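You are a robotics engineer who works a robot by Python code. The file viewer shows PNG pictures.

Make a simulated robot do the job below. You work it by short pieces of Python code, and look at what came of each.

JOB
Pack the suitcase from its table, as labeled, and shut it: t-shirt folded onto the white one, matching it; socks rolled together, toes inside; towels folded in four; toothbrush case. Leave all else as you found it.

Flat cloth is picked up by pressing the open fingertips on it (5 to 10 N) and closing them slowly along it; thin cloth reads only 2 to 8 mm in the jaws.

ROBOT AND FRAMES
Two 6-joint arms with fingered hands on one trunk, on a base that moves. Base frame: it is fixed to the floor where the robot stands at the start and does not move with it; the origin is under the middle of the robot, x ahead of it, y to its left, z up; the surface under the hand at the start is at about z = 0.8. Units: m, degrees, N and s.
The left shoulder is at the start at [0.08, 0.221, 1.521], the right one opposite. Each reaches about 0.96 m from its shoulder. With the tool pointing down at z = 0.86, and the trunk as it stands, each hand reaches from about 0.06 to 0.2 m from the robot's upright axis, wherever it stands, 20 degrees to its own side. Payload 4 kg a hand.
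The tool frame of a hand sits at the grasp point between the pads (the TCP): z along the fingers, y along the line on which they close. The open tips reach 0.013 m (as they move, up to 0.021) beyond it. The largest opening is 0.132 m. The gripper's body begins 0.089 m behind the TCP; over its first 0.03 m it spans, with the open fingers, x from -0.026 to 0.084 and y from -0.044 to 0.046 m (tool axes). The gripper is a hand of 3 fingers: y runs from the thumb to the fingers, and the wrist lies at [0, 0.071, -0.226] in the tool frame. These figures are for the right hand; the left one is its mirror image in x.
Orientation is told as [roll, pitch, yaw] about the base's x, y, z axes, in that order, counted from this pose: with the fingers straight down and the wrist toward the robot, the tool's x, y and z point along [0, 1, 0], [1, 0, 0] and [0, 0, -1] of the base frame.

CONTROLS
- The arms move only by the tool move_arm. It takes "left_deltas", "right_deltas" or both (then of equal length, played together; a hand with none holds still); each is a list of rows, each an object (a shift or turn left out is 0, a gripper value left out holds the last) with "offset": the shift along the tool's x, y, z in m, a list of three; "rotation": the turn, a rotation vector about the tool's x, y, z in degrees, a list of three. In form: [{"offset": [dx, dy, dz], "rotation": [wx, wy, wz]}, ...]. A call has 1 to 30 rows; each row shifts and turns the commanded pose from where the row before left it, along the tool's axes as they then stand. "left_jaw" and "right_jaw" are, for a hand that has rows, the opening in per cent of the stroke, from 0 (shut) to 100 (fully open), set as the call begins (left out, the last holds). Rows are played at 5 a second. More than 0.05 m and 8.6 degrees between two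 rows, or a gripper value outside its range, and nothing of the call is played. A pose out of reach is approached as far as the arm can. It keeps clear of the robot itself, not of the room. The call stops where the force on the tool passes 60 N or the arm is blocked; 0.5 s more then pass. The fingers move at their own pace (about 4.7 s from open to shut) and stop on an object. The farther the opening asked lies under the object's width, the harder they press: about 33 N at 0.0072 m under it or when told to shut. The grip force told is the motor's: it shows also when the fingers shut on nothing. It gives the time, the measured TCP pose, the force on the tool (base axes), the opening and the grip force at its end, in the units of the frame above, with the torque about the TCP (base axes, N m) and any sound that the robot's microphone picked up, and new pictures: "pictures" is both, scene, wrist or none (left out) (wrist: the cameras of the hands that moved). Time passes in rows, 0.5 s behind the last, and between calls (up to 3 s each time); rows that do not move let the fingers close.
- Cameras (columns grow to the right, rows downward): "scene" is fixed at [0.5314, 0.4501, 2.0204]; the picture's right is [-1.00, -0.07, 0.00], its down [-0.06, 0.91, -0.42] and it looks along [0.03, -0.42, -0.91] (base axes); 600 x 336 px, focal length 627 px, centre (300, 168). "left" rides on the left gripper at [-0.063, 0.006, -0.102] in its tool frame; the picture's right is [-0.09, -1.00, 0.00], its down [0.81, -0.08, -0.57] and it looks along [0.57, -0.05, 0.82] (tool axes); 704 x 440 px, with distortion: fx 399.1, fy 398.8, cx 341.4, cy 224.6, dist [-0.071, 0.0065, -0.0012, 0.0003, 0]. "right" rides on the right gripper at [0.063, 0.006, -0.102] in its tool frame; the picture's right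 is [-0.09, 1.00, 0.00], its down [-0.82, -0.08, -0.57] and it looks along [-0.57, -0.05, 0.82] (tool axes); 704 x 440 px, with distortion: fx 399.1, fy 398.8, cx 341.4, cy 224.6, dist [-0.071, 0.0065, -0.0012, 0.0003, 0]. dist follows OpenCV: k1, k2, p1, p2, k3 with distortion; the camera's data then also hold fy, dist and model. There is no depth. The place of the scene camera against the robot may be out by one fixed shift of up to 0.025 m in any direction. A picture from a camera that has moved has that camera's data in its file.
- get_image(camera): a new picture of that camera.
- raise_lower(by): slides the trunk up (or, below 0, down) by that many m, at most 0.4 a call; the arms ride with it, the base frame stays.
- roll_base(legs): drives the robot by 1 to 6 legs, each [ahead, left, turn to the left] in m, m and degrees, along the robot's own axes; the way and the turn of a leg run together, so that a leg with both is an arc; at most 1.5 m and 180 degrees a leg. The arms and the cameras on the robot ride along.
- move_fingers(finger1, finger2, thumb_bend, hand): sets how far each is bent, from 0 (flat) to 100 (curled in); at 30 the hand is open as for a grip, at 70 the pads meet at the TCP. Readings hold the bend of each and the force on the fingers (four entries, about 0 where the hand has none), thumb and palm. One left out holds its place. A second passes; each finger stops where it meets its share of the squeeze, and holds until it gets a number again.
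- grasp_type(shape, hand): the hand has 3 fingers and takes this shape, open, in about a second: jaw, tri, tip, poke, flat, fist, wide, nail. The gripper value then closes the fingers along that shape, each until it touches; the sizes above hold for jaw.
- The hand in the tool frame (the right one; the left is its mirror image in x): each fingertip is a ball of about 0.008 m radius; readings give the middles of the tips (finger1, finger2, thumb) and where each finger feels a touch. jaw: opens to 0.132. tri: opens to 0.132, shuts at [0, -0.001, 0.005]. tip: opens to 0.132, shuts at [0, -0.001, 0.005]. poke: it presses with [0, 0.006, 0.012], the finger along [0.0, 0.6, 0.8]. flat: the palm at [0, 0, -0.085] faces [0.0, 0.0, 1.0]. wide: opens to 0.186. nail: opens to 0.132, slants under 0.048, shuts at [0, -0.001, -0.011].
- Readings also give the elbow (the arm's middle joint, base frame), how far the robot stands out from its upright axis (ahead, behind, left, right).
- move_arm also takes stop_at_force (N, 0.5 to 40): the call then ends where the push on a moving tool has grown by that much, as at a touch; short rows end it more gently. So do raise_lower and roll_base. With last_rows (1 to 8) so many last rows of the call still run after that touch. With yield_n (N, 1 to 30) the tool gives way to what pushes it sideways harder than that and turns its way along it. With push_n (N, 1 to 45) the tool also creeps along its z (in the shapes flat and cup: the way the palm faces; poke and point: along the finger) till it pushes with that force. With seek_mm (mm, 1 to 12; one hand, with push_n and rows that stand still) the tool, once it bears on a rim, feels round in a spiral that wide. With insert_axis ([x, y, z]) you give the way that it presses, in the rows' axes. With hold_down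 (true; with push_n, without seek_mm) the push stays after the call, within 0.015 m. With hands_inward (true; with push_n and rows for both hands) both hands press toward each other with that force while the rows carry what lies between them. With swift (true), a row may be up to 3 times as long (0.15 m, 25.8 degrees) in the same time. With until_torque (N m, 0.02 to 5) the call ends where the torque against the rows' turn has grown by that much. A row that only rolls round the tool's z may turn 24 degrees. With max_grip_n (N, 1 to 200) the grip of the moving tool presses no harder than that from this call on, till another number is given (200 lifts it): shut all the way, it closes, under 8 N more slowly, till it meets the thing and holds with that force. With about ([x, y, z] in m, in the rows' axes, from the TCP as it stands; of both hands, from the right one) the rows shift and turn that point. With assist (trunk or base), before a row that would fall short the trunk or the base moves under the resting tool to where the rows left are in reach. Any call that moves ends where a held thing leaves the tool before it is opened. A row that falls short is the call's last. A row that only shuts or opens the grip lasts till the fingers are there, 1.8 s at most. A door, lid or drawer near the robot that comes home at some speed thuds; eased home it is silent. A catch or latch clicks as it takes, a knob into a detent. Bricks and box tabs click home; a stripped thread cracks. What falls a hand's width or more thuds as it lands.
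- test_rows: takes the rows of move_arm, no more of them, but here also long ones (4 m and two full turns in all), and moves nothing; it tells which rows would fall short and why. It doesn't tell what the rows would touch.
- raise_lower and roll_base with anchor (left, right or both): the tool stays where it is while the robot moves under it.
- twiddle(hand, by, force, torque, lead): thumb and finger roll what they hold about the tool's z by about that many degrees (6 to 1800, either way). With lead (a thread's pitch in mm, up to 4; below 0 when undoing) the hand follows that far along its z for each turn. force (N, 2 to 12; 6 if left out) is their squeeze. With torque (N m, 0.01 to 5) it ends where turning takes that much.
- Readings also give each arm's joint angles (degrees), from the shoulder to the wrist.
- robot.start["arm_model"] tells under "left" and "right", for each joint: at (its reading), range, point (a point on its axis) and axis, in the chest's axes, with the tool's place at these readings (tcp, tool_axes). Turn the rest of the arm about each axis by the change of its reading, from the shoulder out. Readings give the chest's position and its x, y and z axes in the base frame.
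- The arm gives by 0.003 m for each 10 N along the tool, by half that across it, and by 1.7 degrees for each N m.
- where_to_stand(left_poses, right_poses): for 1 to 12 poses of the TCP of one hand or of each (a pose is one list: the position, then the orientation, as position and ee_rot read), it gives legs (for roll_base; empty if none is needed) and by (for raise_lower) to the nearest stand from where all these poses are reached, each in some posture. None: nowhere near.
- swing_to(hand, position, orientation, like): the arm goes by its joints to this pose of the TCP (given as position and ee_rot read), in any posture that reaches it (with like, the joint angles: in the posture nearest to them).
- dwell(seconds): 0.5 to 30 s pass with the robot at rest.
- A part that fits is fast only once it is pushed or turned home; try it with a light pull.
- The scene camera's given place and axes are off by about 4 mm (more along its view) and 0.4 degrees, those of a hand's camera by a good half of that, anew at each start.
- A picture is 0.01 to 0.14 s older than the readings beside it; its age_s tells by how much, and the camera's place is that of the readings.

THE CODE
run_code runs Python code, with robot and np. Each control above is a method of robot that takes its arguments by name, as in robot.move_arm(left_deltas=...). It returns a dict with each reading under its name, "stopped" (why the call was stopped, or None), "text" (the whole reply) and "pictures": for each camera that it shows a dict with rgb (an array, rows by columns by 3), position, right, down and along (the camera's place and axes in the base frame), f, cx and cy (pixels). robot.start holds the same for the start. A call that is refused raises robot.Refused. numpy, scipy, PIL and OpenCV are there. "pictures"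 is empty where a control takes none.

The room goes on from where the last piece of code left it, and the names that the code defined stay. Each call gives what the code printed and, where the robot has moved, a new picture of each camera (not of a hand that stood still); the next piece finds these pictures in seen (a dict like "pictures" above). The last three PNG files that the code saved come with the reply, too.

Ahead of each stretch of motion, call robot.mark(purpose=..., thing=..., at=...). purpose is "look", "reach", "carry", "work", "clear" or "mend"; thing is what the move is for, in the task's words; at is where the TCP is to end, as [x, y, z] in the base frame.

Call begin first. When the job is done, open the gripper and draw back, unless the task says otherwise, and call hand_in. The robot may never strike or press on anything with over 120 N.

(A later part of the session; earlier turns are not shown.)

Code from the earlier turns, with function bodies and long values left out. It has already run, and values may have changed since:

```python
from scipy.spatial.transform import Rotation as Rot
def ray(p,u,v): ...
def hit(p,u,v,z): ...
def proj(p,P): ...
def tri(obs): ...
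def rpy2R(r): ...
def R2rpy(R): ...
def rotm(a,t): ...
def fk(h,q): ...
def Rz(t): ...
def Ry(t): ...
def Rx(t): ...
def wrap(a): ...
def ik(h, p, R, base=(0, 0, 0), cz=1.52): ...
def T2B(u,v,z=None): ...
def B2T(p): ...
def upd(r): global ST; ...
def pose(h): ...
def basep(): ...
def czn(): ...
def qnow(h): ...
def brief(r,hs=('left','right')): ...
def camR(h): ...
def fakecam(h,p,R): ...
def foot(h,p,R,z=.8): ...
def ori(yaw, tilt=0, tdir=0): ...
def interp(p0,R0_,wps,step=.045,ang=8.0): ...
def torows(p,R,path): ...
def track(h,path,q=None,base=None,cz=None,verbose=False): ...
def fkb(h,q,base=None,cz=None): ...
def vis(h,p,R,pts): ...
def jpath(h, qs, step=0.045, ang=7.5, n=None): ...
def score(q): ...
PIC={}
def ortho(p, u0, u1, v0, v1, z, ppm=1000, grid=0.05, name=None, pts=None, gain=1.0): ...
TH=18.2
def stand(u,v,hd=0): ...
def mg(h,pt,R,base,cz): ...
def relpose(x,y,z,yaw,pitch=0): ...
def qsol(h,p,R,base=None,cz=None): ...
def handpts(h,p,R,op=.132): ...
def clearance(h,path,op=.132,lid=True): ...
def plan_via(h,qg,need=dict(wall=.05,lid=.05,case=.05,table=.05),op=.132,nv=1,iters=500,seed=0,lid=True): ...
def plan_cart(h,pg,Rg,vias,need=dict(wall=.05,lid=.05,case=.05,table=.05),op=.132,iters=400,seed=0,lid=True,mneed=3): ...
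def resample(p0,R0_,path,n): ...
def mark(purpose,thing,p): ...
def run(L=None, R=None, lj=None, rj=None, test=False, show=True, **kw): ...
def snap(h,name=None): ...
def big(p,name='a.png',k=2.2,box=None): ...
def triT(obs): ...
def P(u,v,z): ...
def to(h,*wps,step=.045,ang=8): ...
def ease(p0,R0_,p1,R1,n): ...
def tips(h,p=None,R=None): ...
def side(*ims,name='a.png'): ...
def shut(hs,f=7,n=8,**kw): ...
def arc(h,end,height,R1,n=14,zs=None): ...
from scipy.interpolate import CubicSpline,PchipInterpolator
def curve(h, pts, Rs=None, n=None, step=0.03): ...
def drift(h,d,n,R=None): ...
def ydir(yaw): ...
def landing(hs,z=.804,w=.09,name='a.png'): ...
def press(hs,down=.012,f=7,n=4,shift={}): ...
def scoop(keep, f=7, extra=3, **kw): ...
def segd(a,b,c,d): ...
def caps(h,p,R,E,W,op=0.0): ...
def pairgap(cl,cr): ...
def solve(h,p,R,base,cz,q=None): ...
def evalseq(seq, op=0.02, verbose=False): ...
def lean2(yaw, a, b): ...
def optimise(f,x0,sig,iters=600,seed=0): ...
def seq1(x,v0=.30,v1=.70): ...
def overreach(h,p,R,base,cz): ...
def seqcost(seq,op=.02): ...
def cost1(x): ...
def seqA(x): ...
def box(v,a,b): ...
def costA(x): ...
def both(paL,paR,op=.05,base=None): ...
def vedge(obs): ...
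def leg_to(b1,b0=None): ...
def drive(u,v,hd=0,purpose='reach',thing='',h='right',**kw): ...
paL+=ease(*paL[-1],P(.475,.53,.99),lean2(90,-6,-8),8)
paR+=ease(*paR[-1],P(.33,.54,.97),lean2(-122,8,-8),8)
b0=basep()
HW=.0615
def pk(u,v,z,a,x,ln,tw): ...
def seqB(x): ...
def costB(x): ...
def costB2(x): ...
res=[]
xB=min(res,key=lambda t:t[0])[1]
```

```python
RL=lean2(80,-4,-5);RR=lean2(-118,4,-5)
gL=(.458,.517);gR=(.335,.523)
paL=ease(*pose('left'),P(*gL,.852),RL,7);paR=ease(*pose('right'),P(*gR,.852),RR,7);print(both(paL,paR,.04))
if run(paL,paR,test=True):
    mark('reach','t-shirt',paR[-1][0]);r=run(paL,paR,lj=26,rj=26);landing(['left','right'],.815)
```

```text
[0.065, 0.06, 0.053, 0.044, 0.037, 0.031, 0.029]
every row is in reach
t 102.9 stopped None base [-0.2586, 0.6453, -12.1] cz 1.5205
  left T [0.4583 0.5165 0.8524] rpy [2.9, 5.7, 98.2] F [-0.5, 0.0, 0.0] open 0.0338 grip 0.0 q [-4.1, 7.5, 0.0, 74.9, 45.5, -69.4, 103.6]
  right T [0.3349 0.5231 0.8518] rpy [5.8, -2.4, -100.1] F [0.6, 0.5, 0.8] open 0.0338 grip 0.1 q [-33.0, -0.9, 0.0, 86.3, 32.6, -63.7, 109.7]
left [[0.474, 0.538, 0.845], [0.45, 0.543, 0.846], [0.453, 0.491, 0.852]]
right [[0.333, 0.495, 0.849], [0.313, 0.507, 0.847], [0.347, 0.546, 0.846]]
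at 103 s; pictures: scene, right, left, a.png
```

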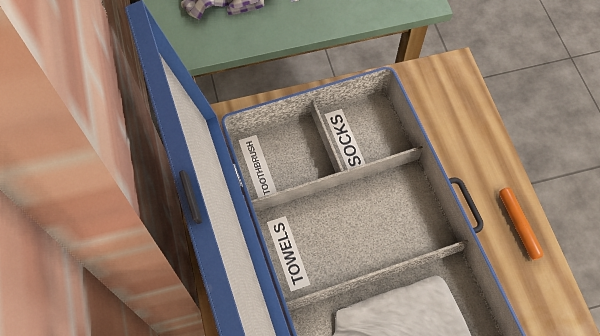

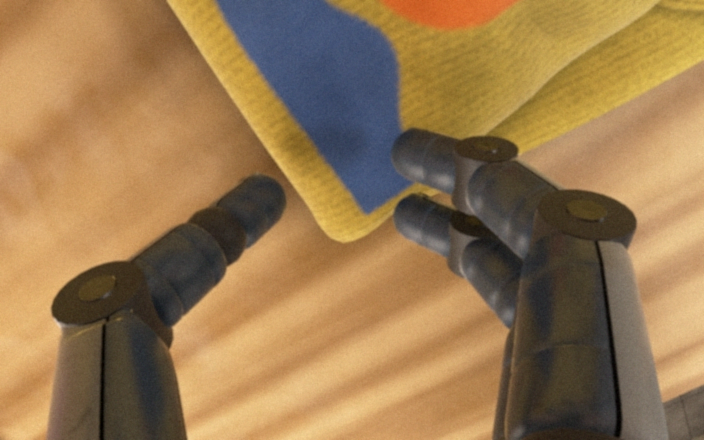

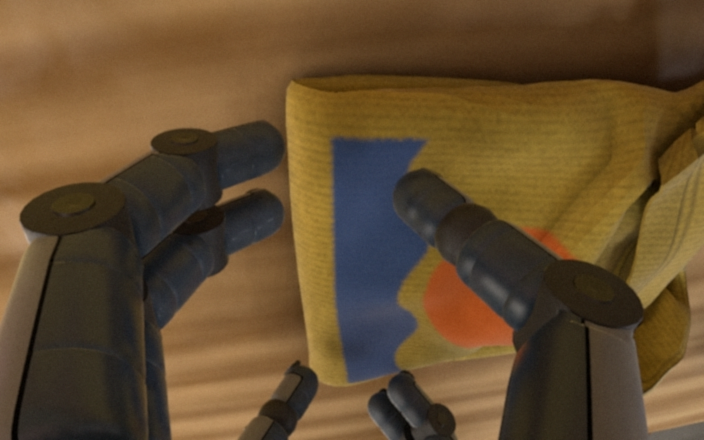

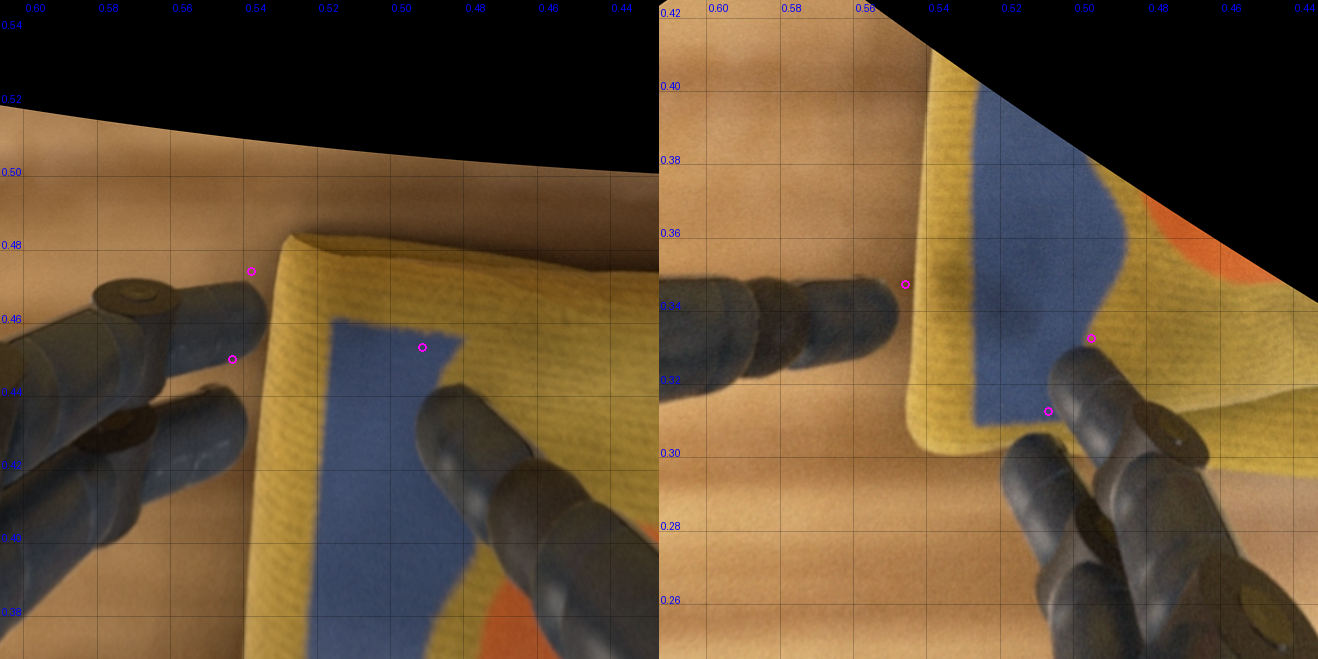

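```python
mark('work','t-shirt',P(.33,.507,.817))
r=press(['left','right'],down=.03,f=8,n=5);r=scoop({'left':'thumb','right':'fingers'},f=8)
```

```text
t 105.2 stopped None base [-0.2586, 0.6453, -12.1] cz 1.5205
  left T [0.4564 0.5127 0.8177] rpy [2.7, 6.0, 98.2] F [0.1, 2.5, 8.5] open 0.0329 grip 0.1 q [-4.6, 9.5, 0.0, 66.0, 47.8, -64.1, 98.4]
  right T [0.3381 0.5204 0.82  ] rpy [5.8, -2.7, -100.2] F [-1.5, 0.6, 9.5] open 0.0338 grip 0.0 q [-32.6, 1.1, 0.0, 78.6, 34.1, -59.2, 106.0]
t 108.0 stopped None base [-0.2586, 0.6453, -12.1] cz 1.5205
  left T [0.4526 0.4964 0.8167] rpy [2.9, 6.0, 98.2] F [-2.5, 0.8, 5.4] open 0.0096 grip 33.3 q [-6.6, 10.8, 0.0, 64.1, 48.0, -62.5, 99.3]
  right T [0.3317 0.5049 0.8212] rpy [6.0, -2.2, -100.2] F [1.2, 0.0, 6.1] open 0.0031 grip 33.1 q [-30.2, -0.3, 0.0, 80.3, 35.2, -60.5, 103.5]
   [[-0.0109, 0.002, 0.0036], [0.0122, 0.003, 0.0035], [0.0001, -0.0186, 0.0024]]
   [[0.0121, 0.0031, 0.0043], [-0.012, 0.0028, 0.004], [0.0004, -0.0119, 0.0022]]
at 108 s; pictures: scene, right, left
```

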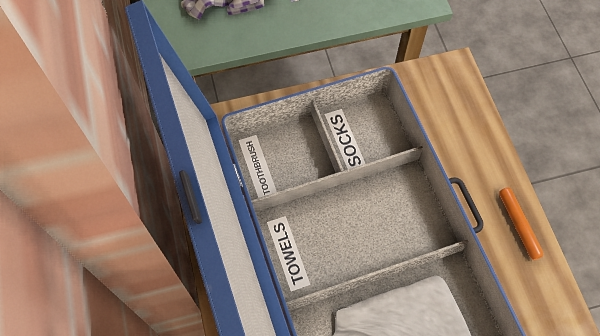

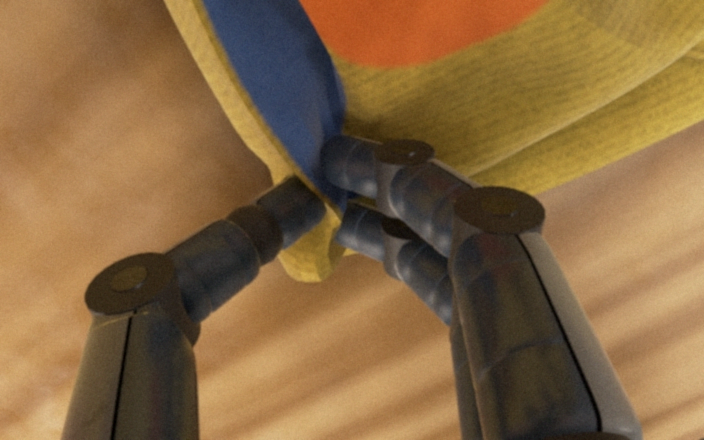

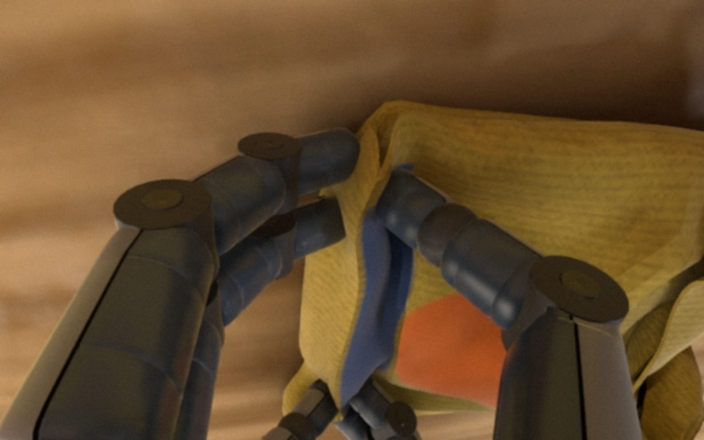

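```python
HW=.0608
def pk(u,v,z,a,yl,yr,ol,orr,ln,dz=0):
    d=ydir(a)*HW
    return (P(u+d[0],v+d[1],z-dz),Rz(a)@lean2(yl,-ol,-ln)),(P(u-d[0],v-d[1],z+dz),Rz(a)@lean2(yr,orr,-ln))
def pkpath(keys,n):
    keys=np.array(keys,float);Ls=[pk(*k) for k in keys]
    d=[max(np.linalg.norm(a[i][0]-b[i][0])/.03 for i in(0,1)) for a,b in zip(Ls[:-1],Ls[1:])];an=[max(np.degrees(Rot.from_matrix(a[i][1].T@b[i][1]).magnitude())/6 for i in(0,1)) for a,b in zip(Ls[:-1],Ls[1:])]
    t=np.r_[0,np.cumsum(np.maximum(d,an))];f=PchipInterpolator(t,keys);s=np.linspace(0,1,n+1)[1:];s=.6*s+.4*(1-np.cos(np.pi*s))/2
    o=[pk(*f(x*t[-1])) for x in s];return [x[0] for x in o],[x[1] for x in o]
a0=np.degrees(np.arctan2(.4964-.5049,.4526-.3317));print(a0)
keys=[(.3922,.5006,.819,a0,80-a0,-118-a0,4,4,5,.002),(.393,.485,.875,0,80,-119,5,7,14,0),(.395,.44,.98,3,78,-121,8,14,28,0),(.405,.425,1.08,20,75,-125,9,18,35,0),(.43,.44,1.15,47,72,-128,9,19,35,0)]
paL,paR=pkpath(keys,22);print(both(paL,paR,.01),track('left',paL),track('right',paR),clearance('left',paL,.02),clearance('right',paR,.02))
if run(paL,paR,test=True):
    mark('carry','t-shirt',paR[-1][0]);r=run(paL,paR);print(r['left_fingertips'],r['right_fingertips'])
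```

```text
-4.021621755693107
[0.029, 0.032, 0.035, 0.038, 0.041, 0.045, 0.049, 0.053, 0.057, 0.06, 0.064, 0.067, 0.07, 0.072, 0.073, 0.074, 0.075, 0.075, 0.076, 0.076, 0.076, 0.077] {'margin': np.float64(16.7), 'jump': np.float64(4.9), 'umax': np.float64(0.551), 'q': array([ -9.,  -6., 128.,  26., -49., 155.])} {'margin': np.float64(9.0), 'jump': np.float64(5.3), 'umax': np.float64(0.469), 'q': array([ -14.,    5.,  125.,   39., -106.,   71.])} {'wall': 0.242, 'lid': 0.212, 'case': 0.193, 'table': 0.012} {'wall': 0.389, 'lid': 0.258, 'case': 0.194, 'table': 0.017}
every row is in reach
t 116.8 stopped None base [-0.2586, 0.6453, -12.1] cz 1.5205
  left T [0.4715 0.4836 1.148 ] rpy [-3.0, 36.0, 136.2] F [-0.5, 0.9, 0.3] open 0.0087 grip 33.0 q [-10.1, -6.7, 0.0, 128.1, 25.1, -48.9, 155.5]
  right T [0.3885 0.397  1.1474] rpy [37.0, -14.9, -67.6] F [0.1, 0.8, -0.2] open 0.0025 grip 32.9 q [-14.3, 4.2, 0.0, 125.8, 38.1, -106.1, 70.7]
[[-0.0124, 0.0007, 0.0038], [0.0124, 0.0013, 0.0041], [0.0001, -0.0186, 0.0024]] [[0.0116, 0.0018, 0.0045], [-0.012, 0.0028, 0.004], [-0.0003, -0.0117, 0.0022]]
at 117 s; pictures: scene, right, left
```

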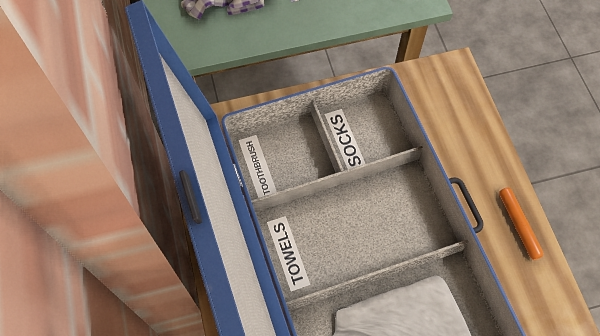

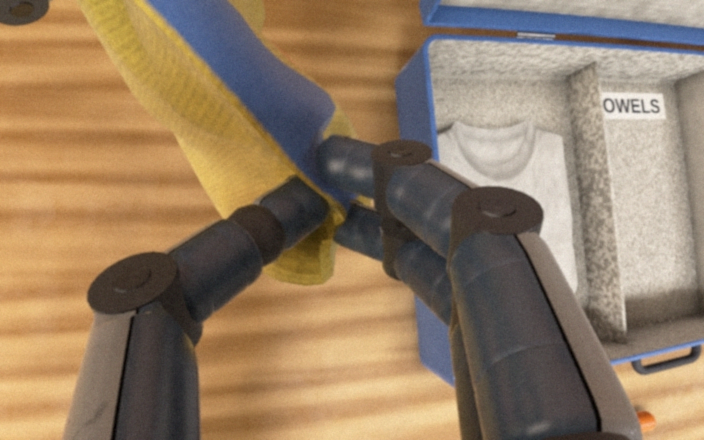

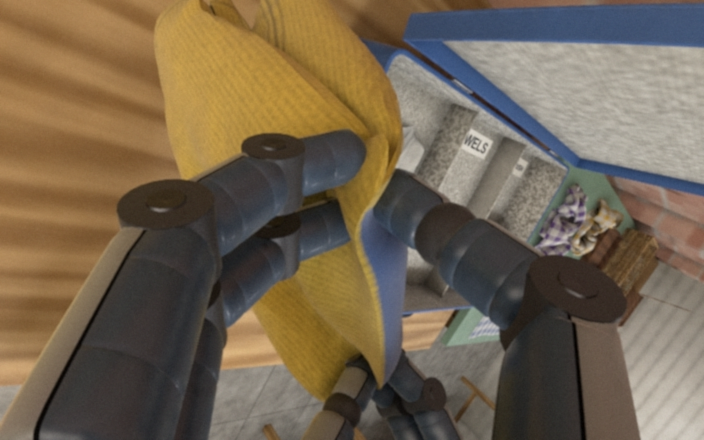

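```python
pl=snap('left','L14');pr=snap('right','R14')
print([B2T(hit(pl,*uv,0)).round(2) for uv in[(463,378),(455,422),(265,428)]])
bm=stand(-.045,.32,-6);b1=stand(-.04,-.055,18)
mark('carry','t-shirt',P(.47,.065,1.15))
r=upd(robot.roll_base(legs=[leg_to(bm),leg_to(b1,bm)]));brief(r);print(B2T([*basep()[:2],0]),basep()[2]-TH)
big(snap('scene','S15'),'a.png',3);pl=snap('left','L15');pr=snap('right','R15')
```

```text
[array([-1.27, -3.73,  0.  ]), array([-2.15, -4.55,  0.  ]), array([-1.28, -1.04,  0.  ])]
t 123.0 stopped None base [-0.0249, -0.0724, 36.3] cz 1.5205
  left T [0.4546 0.1824 1.1482] rpy [-3.1, 36.0, -175.6] F [-1.9, 0.1, 0.1] open 0.0081 grip 33.2 q [-10.1, -6.7, 0.0, 128.1, 25.2, -48.9, 155.4]
  right T [0.4642 0.0631 1.1475] rpy [37.1, -14.9, -19.3] F [-0.5, 1.0, -0.3] open 0.0025 grip 33.3 q [-14.4, 4.2, 0.0, 125.8, 38.1, -106.1, 70.7]
[-0.0463 -0.061   0.    ] 18.099999999999998
at 124 s; pictures: scene, right, left, a.png
```

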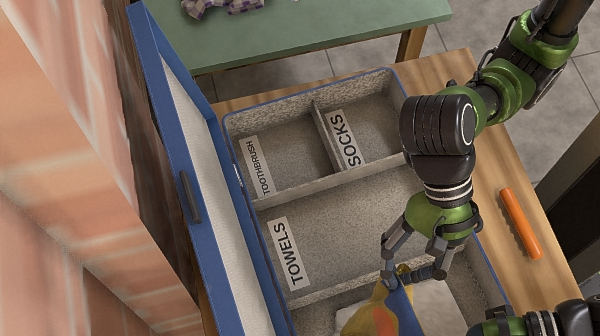

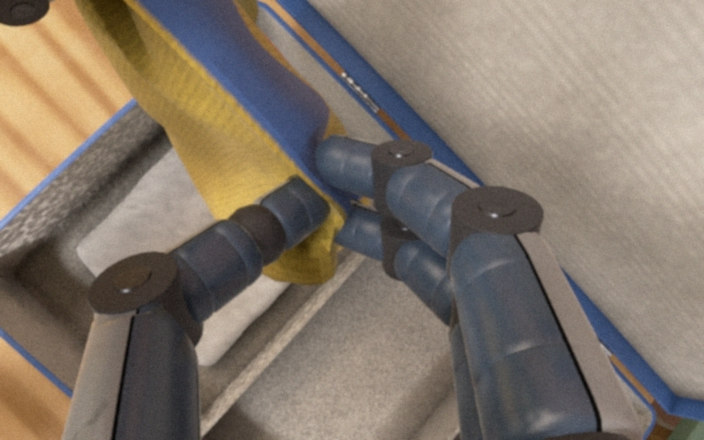

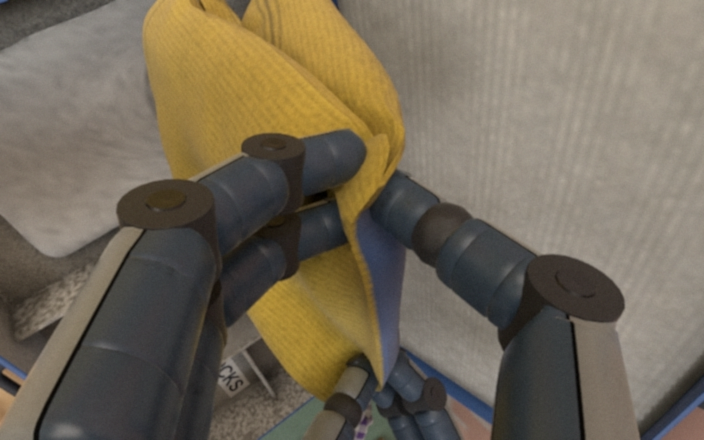

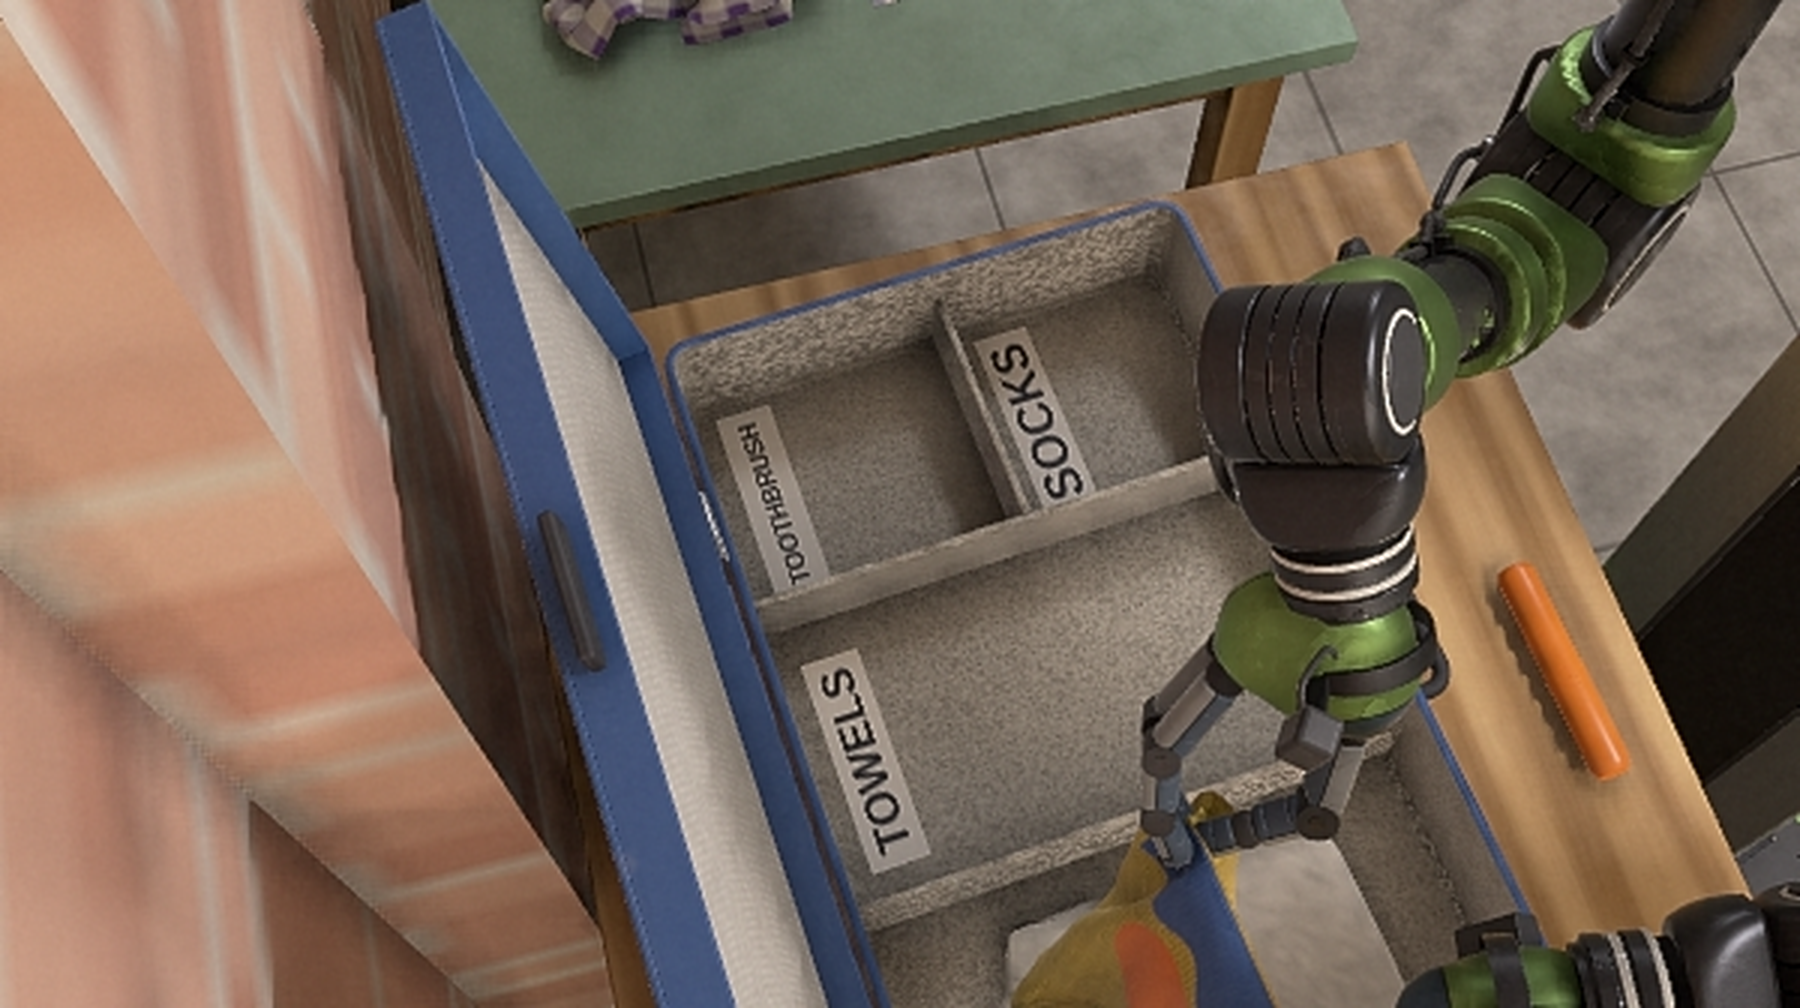

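```python
S=PIC['S15'];big(S,'a.png',10,(320,255,440,336));big(pl,'b.png',2.2)
for z in(.93,.98,1.05): print(z,B2T(hit(S,340,332,z)),B2T(hit(S,360,308,z)))
print(proj(pl,[P(.46,.19,z) for z in(1.1,1.05,1.0,.95,.92)]),proj(pl,[P(.43,.19,z) for z in(1.1,1.05,1.0,.95,.92)]),proj(pl,[P(.5,.19,z) for z in(1.1,1.05,1.0,.95,.92)]))
```

```text
0.93 [0.5307 0.0882 0.93  ] [0.4858 0.0574 0.93  ]
0.98 [0.5359 0.0962 0.98  ] [0.4932 0.0667 0.98  ]
1.05 [0.5433 0.1073 1.05  ] [0.5034 0.0798 1.05  ]
[[276.3276 125.7805]
 [224.5799  92.8708]
 [189.3669  70.5732]
 [163.9695  54.5401]
 [151.889   46.9283]] [[201.8433 156.0697]
 [161.7943 115.1814]
 [135.4292  88.1231]
 [116.8285  68.9639]
 [108.0968  59.9496]] [[359.5561  92.7462]
 [297.6688  67.733 ]
 [253.8473  50.3405]
 [221.3701  37.6225]
 [205.6657  31.5257]]
at 124 s; pictures: a.png, b.png
```

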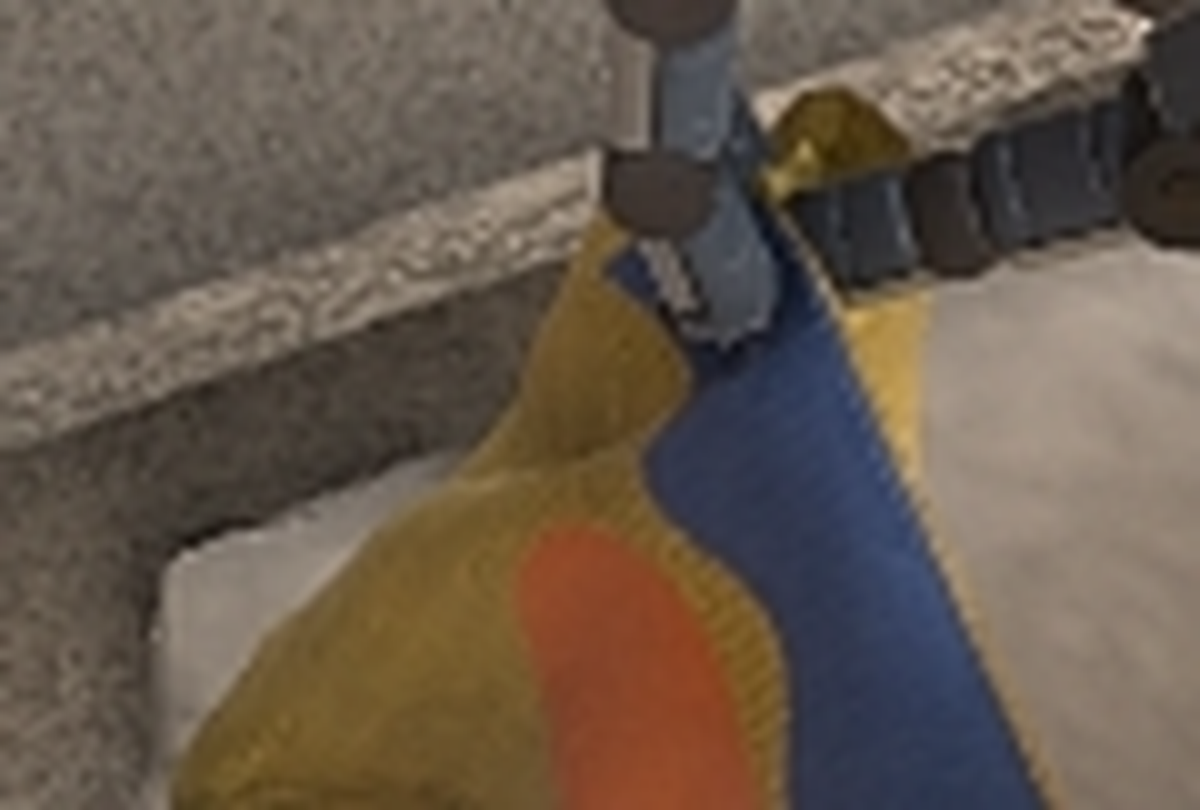

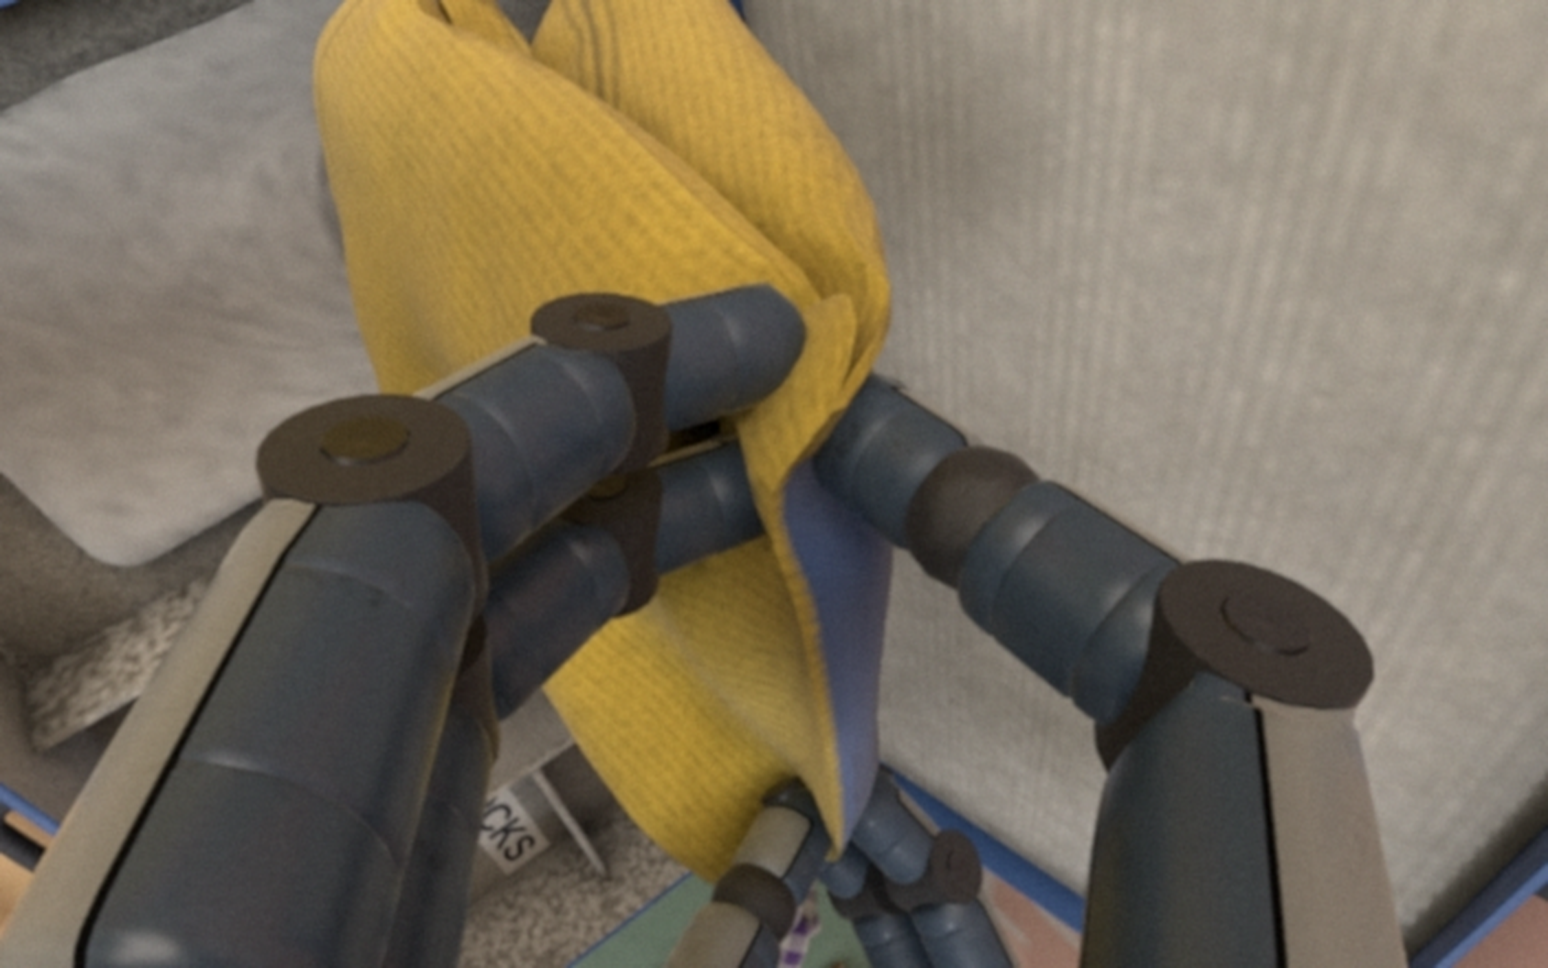

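```python
c=(B2T(pose('left')[0])+B2T(pose('right')[0]))/2;d=B2T(pose('left')[0])-B2T(pose('right')[0]);a0=np.degrees(np.arctan2(d[1],d[0]));print(c,a0,np.linalg.norm(d))
HW=.0602
keys=[(*c,a0,72+95.4-a0,-128+95.4-a0,9,19,35,0),(.505,.113,1.11,95,72,-128,9,19,35,0),(.512,.112,1.045,95,72,-128,8,17,35,0),(.48,.109,1.005,95,72,-127,8,15,35,0),(.435,.105,.962,95,72,-126,7,13,35,0)]
paL,paR=pkpath(keys,13);print(both(paL,paR,.01),track('left',paL),track('right',paR),clearance('left',paL,.02),clearance('right',paR,.02))
if run(paL,paR,test=True):
    mark('carry','t-shirt',paR[-1][0]);r=run(paL,paR);big(snap('scene'),'a.png',6,(280,200,520,336))
```

```text
[0.4594 0.1227 1.1479] 94.59652146794262 0.11975646120356098
[0.075, 0.075, 0.075, 0.075, 0.074, 0.071, 0.069, 0.067, 0.065, 0.063, 0.061, 0.059, 0.057] {'margin': np.float64(16.5), 'jump': np.float64(3.6), 'umax': np.float64(0.586), 'q': array([-14., -15., 104.,  47., -20., 127.])} {'margin': np.float64(9.7), 'jump': np.float64(3.0), 'umax': np.float64(0.597), 'q': array([-17.,  -7., 107.,  30., -83.,  56.])} {'wall': 0.238, 'lid': 0.104, 'case': 0.048, 'table': 0.138} {'wall': 0.224, 'lid': 0.1, 'case': 0.053, 'table': 0.143}
every row is in reach
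t 127.5 stopped None base [-0.0249, -0.0724, 36.3] cz 1.5205
  left T [0.43   0.1659 0.962 ] rpy [-4.7, 35.6, -176.4] F [-2.0, 0.9, 0.9] open 0.0084 grip 33.1 q [-13.7, -15.2, 0.0, 104.1, 48.1, -19.9, 125.9]
  right T [0.4399 0.0461 0.9618] rpy [32.2, -19.5, -18.7] F [-0.6, 0.9, 0.3] open 0.0025 grip 33.1 q [-17.7, -7.6, 0.0, 107.6, 29.9, -82.7, 56.8]
at 128 s; pictures: scene, right, left, a.png
```

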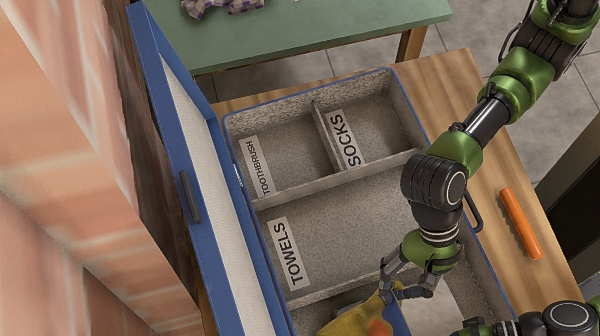

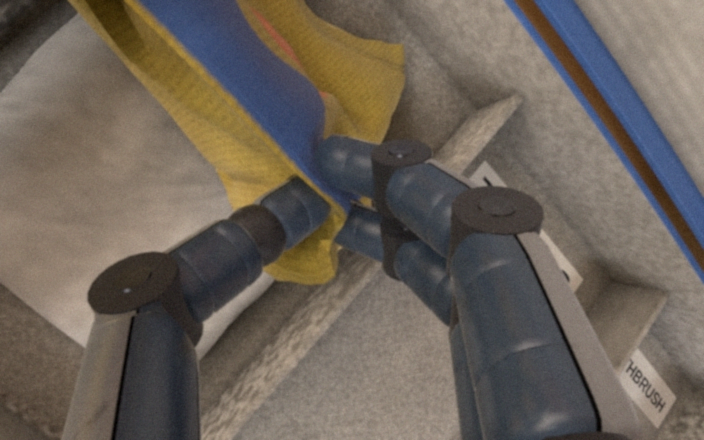

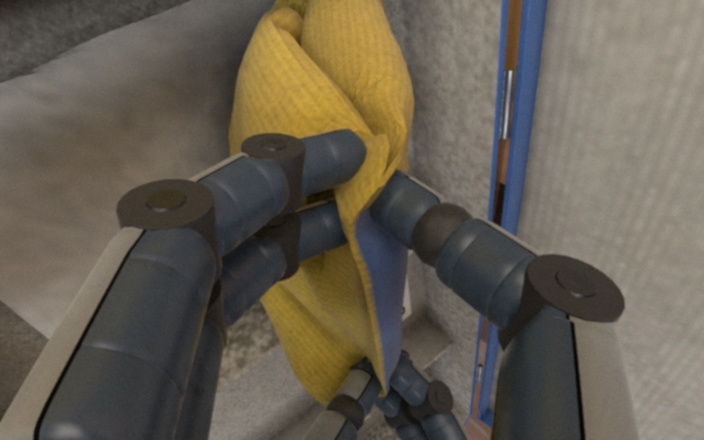

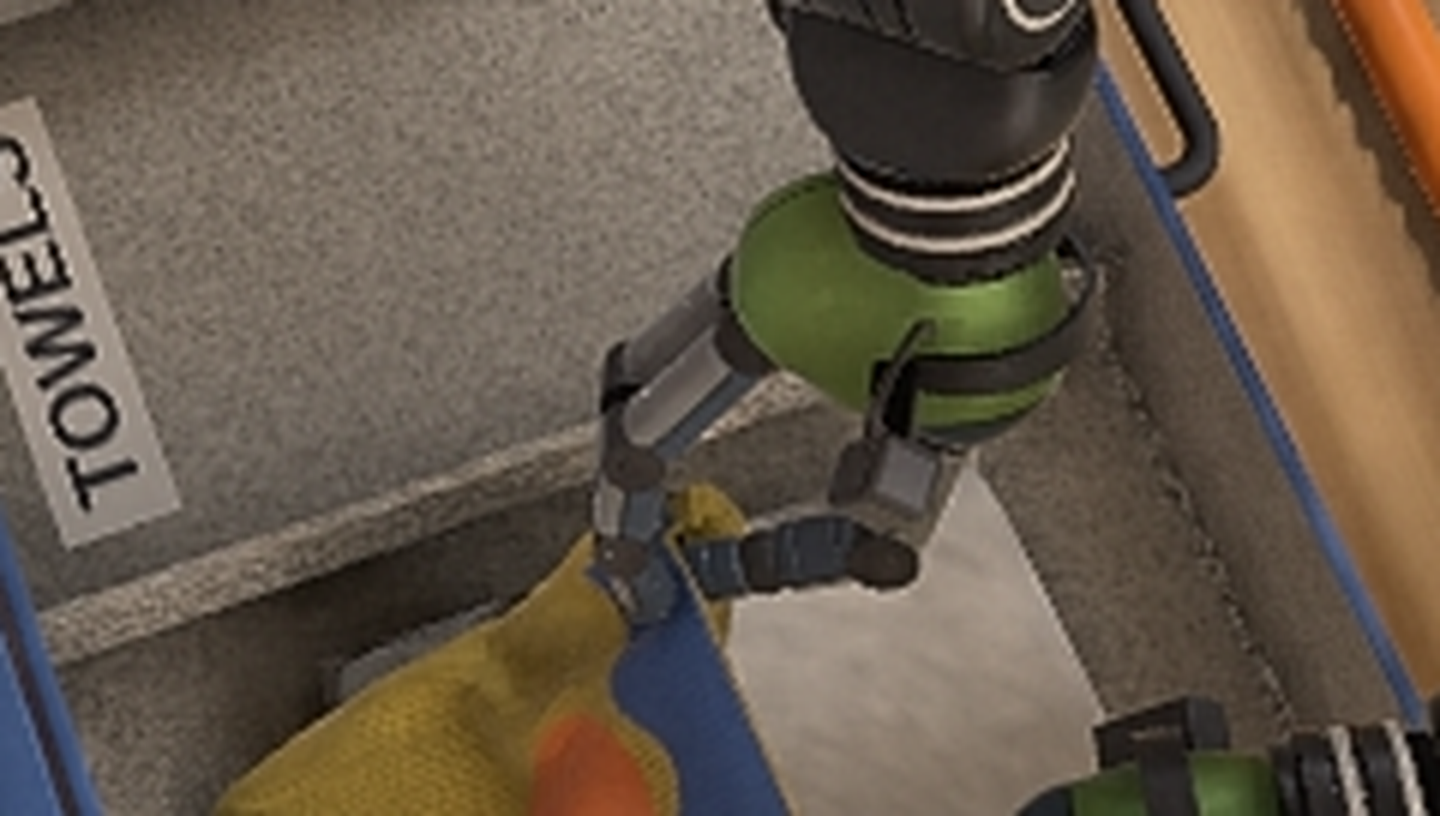

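```python
pr=seen['right'];p,R=pose('right')
def intool(pic,u,v,x0,h):
    p,R=pose(h);o=R.T@(pic['position']-p);d=R.T@ray(pic,u,v);return o+d*(x0-o[0])/d[0]
print('thumb knuckle',intool(pr,133,283,.009,'right'),'thumb dist',intool(pr,258,232,.006,'right'),'finger knuckle',intool(pr,497,210,.021,'right'),intool(pr,400,155,.019,'right'))
keys=[keys[-1],(.385,.101,.915,95,72,-124,6,11,30,0),(.345,.098,.882,95,73,-122,5,9,23,0),(.326,.096,.866,95,74,-120,5,7,18,0)]
paL,paR=pkpath(keys,9);print(both(paL,paR,.01),track('left',paL),track('right',paR))
for h,pa in(('left',paL),('right',paR)):
    p,R=pa[-1];print(h,[B2T(p+R@np.array(x)).round(3).tolist() for x in[(0.012,.045,-.04),(-.012,.045,-.04),(0,-.045,-.04),(0,.06,-.04),(0,-.06,-.04)]])
```

```text
thumb knuckle [ 0.009  -0.0449 -0.0409] thumb dist [ 0.006  -0.0212 -0.0211] finger knuckle [ 0.021   0.0304 -0.0413] [ 0.019   0.0161 -0.0108]
[0.056, 0.055, 0.053, 0.05, 0.047, 0.044, 0.042, 0.039, 0.036] {'margin': np.float64(25.6), 'jump': np.float64(5.4), 'umax': np.float64(0.501), 'q': array([-16., -22., 101.,  29., -24., 146.])} {'margin': np.float64(28.5), 'jump': np.float64(1.7), 'umax': np.float64(0.512), 'q': array([-26.,  -9.,  97.,  31., -86.,  62.])}
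left [[0.264, 0.155, 0.889], [0.269, 0.178, 0.89], [0.35, 0.15, 0.918], [0.252, 0.169, 0.885], [0.364, 0.147, 0.923]]
right [[0.363, 0.021, 0.916], [0.354, -0.0, 0.91], [0.28, 0.05, 0.894], [0.372, 0.004, 0.916], [0.267, 0.056, 0.891]]
at 128 s; pictures: none, as the robot has not moved
```

```python
mark('carry','t-shirt',paR[-1][0]);r=run(paL,paR);big(snap('scene'),'a.png',6,(280,200,520,336))
pl=snap('left','L16');pr=snap('right','R16')
a=ortho(pl,.2,.62,-.06,.28,.85,2000,grid=.02);b=ortho(pr,.2,.62,-.06,.28,.85,2000,grid=.02);side(a,b,name='b.png')
```

```text
t 130.0 stopped None base [-0.0249, -0.0724, 36.3] cz 1.5205
  left T [0.3196 0.1557 0.8665] rpy [-0.3, 18.5, -172.5] F [-0.5, 0.5, 0.5] open 0.0084 grip 32.9 q [-16.5, -22.6, 0.0, 101.8, 26.3, -23.4, 149.0]
  right T [0.3314 0.0354 0.8656] rpy [15.5, -12.1, -8.3] F [0.1, 2.0, 1.1] open 0.0025 grip 32.7 q [-25.8, -10.0, 0.0, 97.8, 31.1, -86.1, 61.6]
at 131 s; pictures: scene, right, left, a.png, b.png
```

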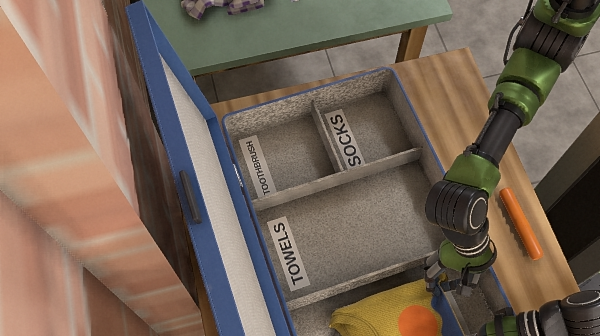

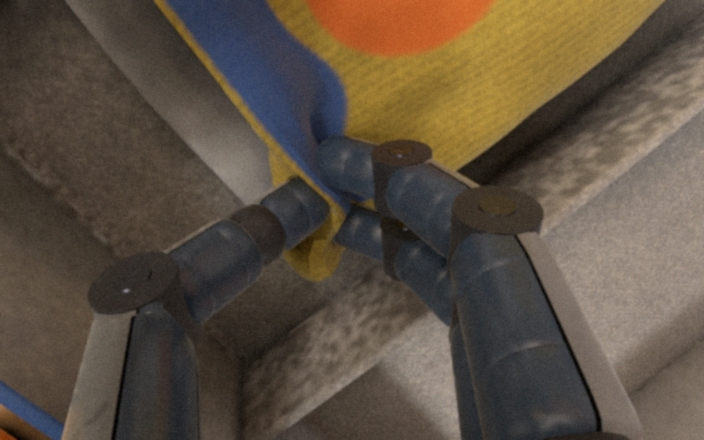

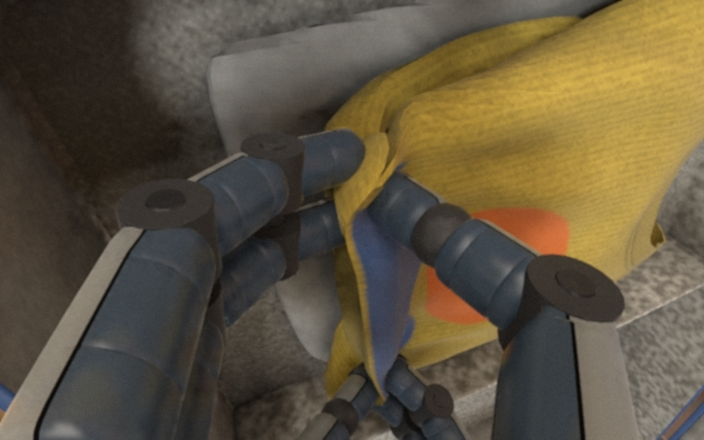

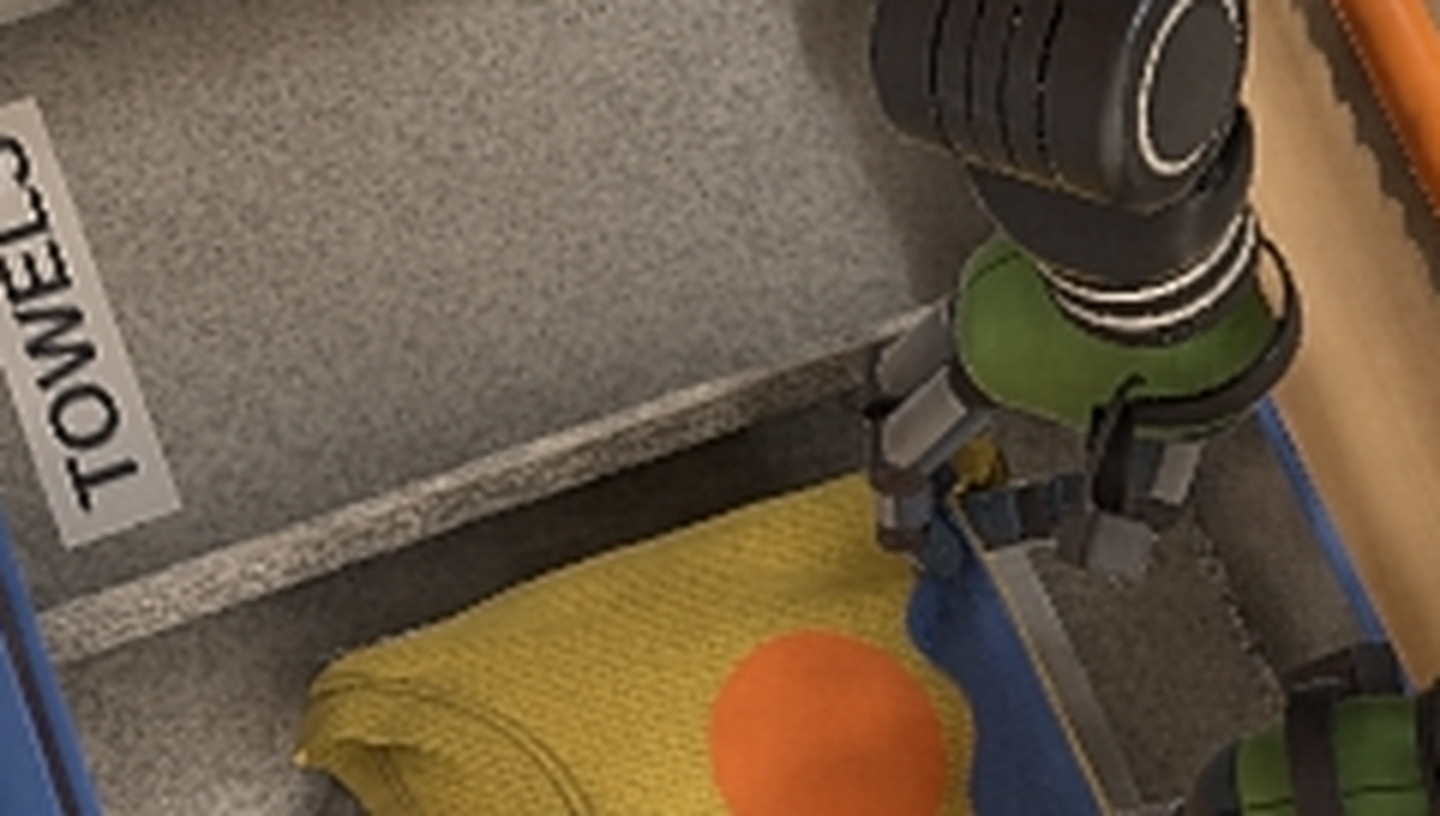

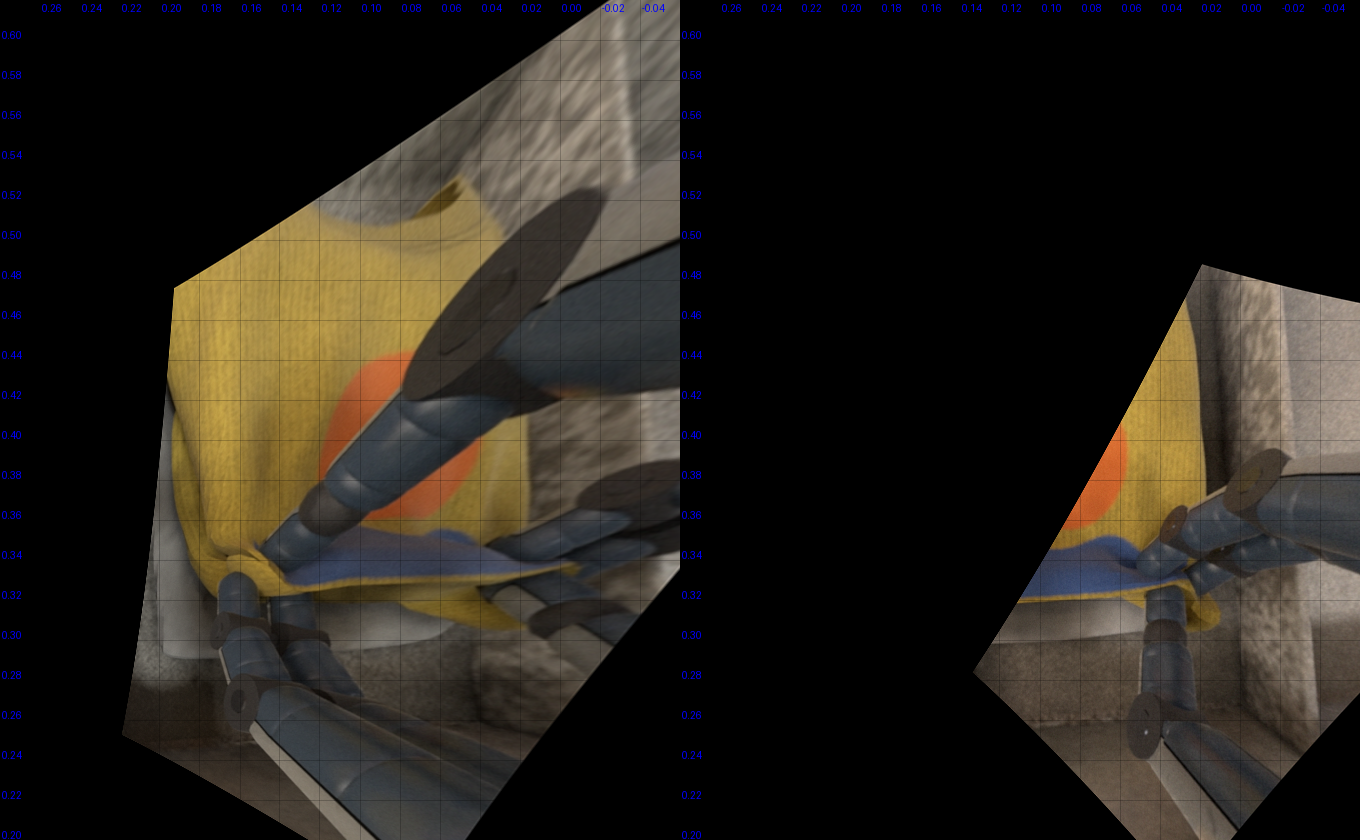

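```python
paL=drift('left',(-.005,0,-.005),2);paR=drift('right',(-.005,.001,-.005),2)
paL+=interp(*paL[-1],[(paL[-1][0]+Rz(TH)@np.array([-.004,0,.006]),None,.002)]);paR+=interp(*paR[-1],[(paR[-1][0]+Rz(TH)@np.array([-.004,0,.006]),None,.002)])
paL+=interp(*paL[-1],[(paL[-1][0]+np.array([0,0,.06]),None,.02)]);paR+=interp(*paR[-1],[(paR[-1][0]+np.array([0,0,.06]),None,.02)])
paL+=ease(*paL[-1],P(.40,.26,1.08),lean2(140,10,0),8);paR+=ease(*paR[-1],P(.38,-.10,1.05),lean2(-75,15,5),8)
print(len(paL),len(paR),both(paL,paR,.04),track('left',paL),track('right',paR))
if run(paL,paR,test=True):
    mark('clear','t-shirt',paR[-1][0]);r=run(paL,paR,lj=24,rj=22)
    big(snap('scene'),'a.png',6,(280,200,520,336));pl=snap('left','L17');pr=snap('right','R17')
    a=ortho(pl,.2,.62,-.06,.28,.85,2000,grid=.02);b=ortho(pr,.2,.62,-.06,.28,.85,2000,grid=.02);side(a,b,name='b.png')
```

```text
17 17 [0.036, 0.036, 0.036, 0.036, 0.036, 0.036, 0.036, 0.036, 0.036, 0.045, 0.071, 0.112, 0.161, 0.209, 0.236, 0.255, 0.261] {'margin': np.float64(15.8), 'jump': np.float64(11.4), 'umax': np.float64(0.48), 'q': array([  3.,   3., 118.,  37., -89., 127.])} {'margin': np.float64(14.0), 'jump': np.float64(6.2), 'umax': np.float64(0.46), 'q': array([  5., -17., 133.,  42., -98.,  96.])}
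every row is in reach
Traceback (most recent call last):
  File "code59", line 8, in <module>
    mark('clear','t-shirt',paR[-1][0]);r=run(paL,paR,lj=24,rj=22)
                                         ~~~^^^^^^^^^^^^^^^^^^^^^
  File "code17", line 20, in run
    r=upd(robot.move_arm(**a,**kw))
          ~~~~~~~~~~~~~~^^^^^^^^^^
Refused: row 13 steps farther than a row can; nothing moved
at 135 s; pictures: scene
```

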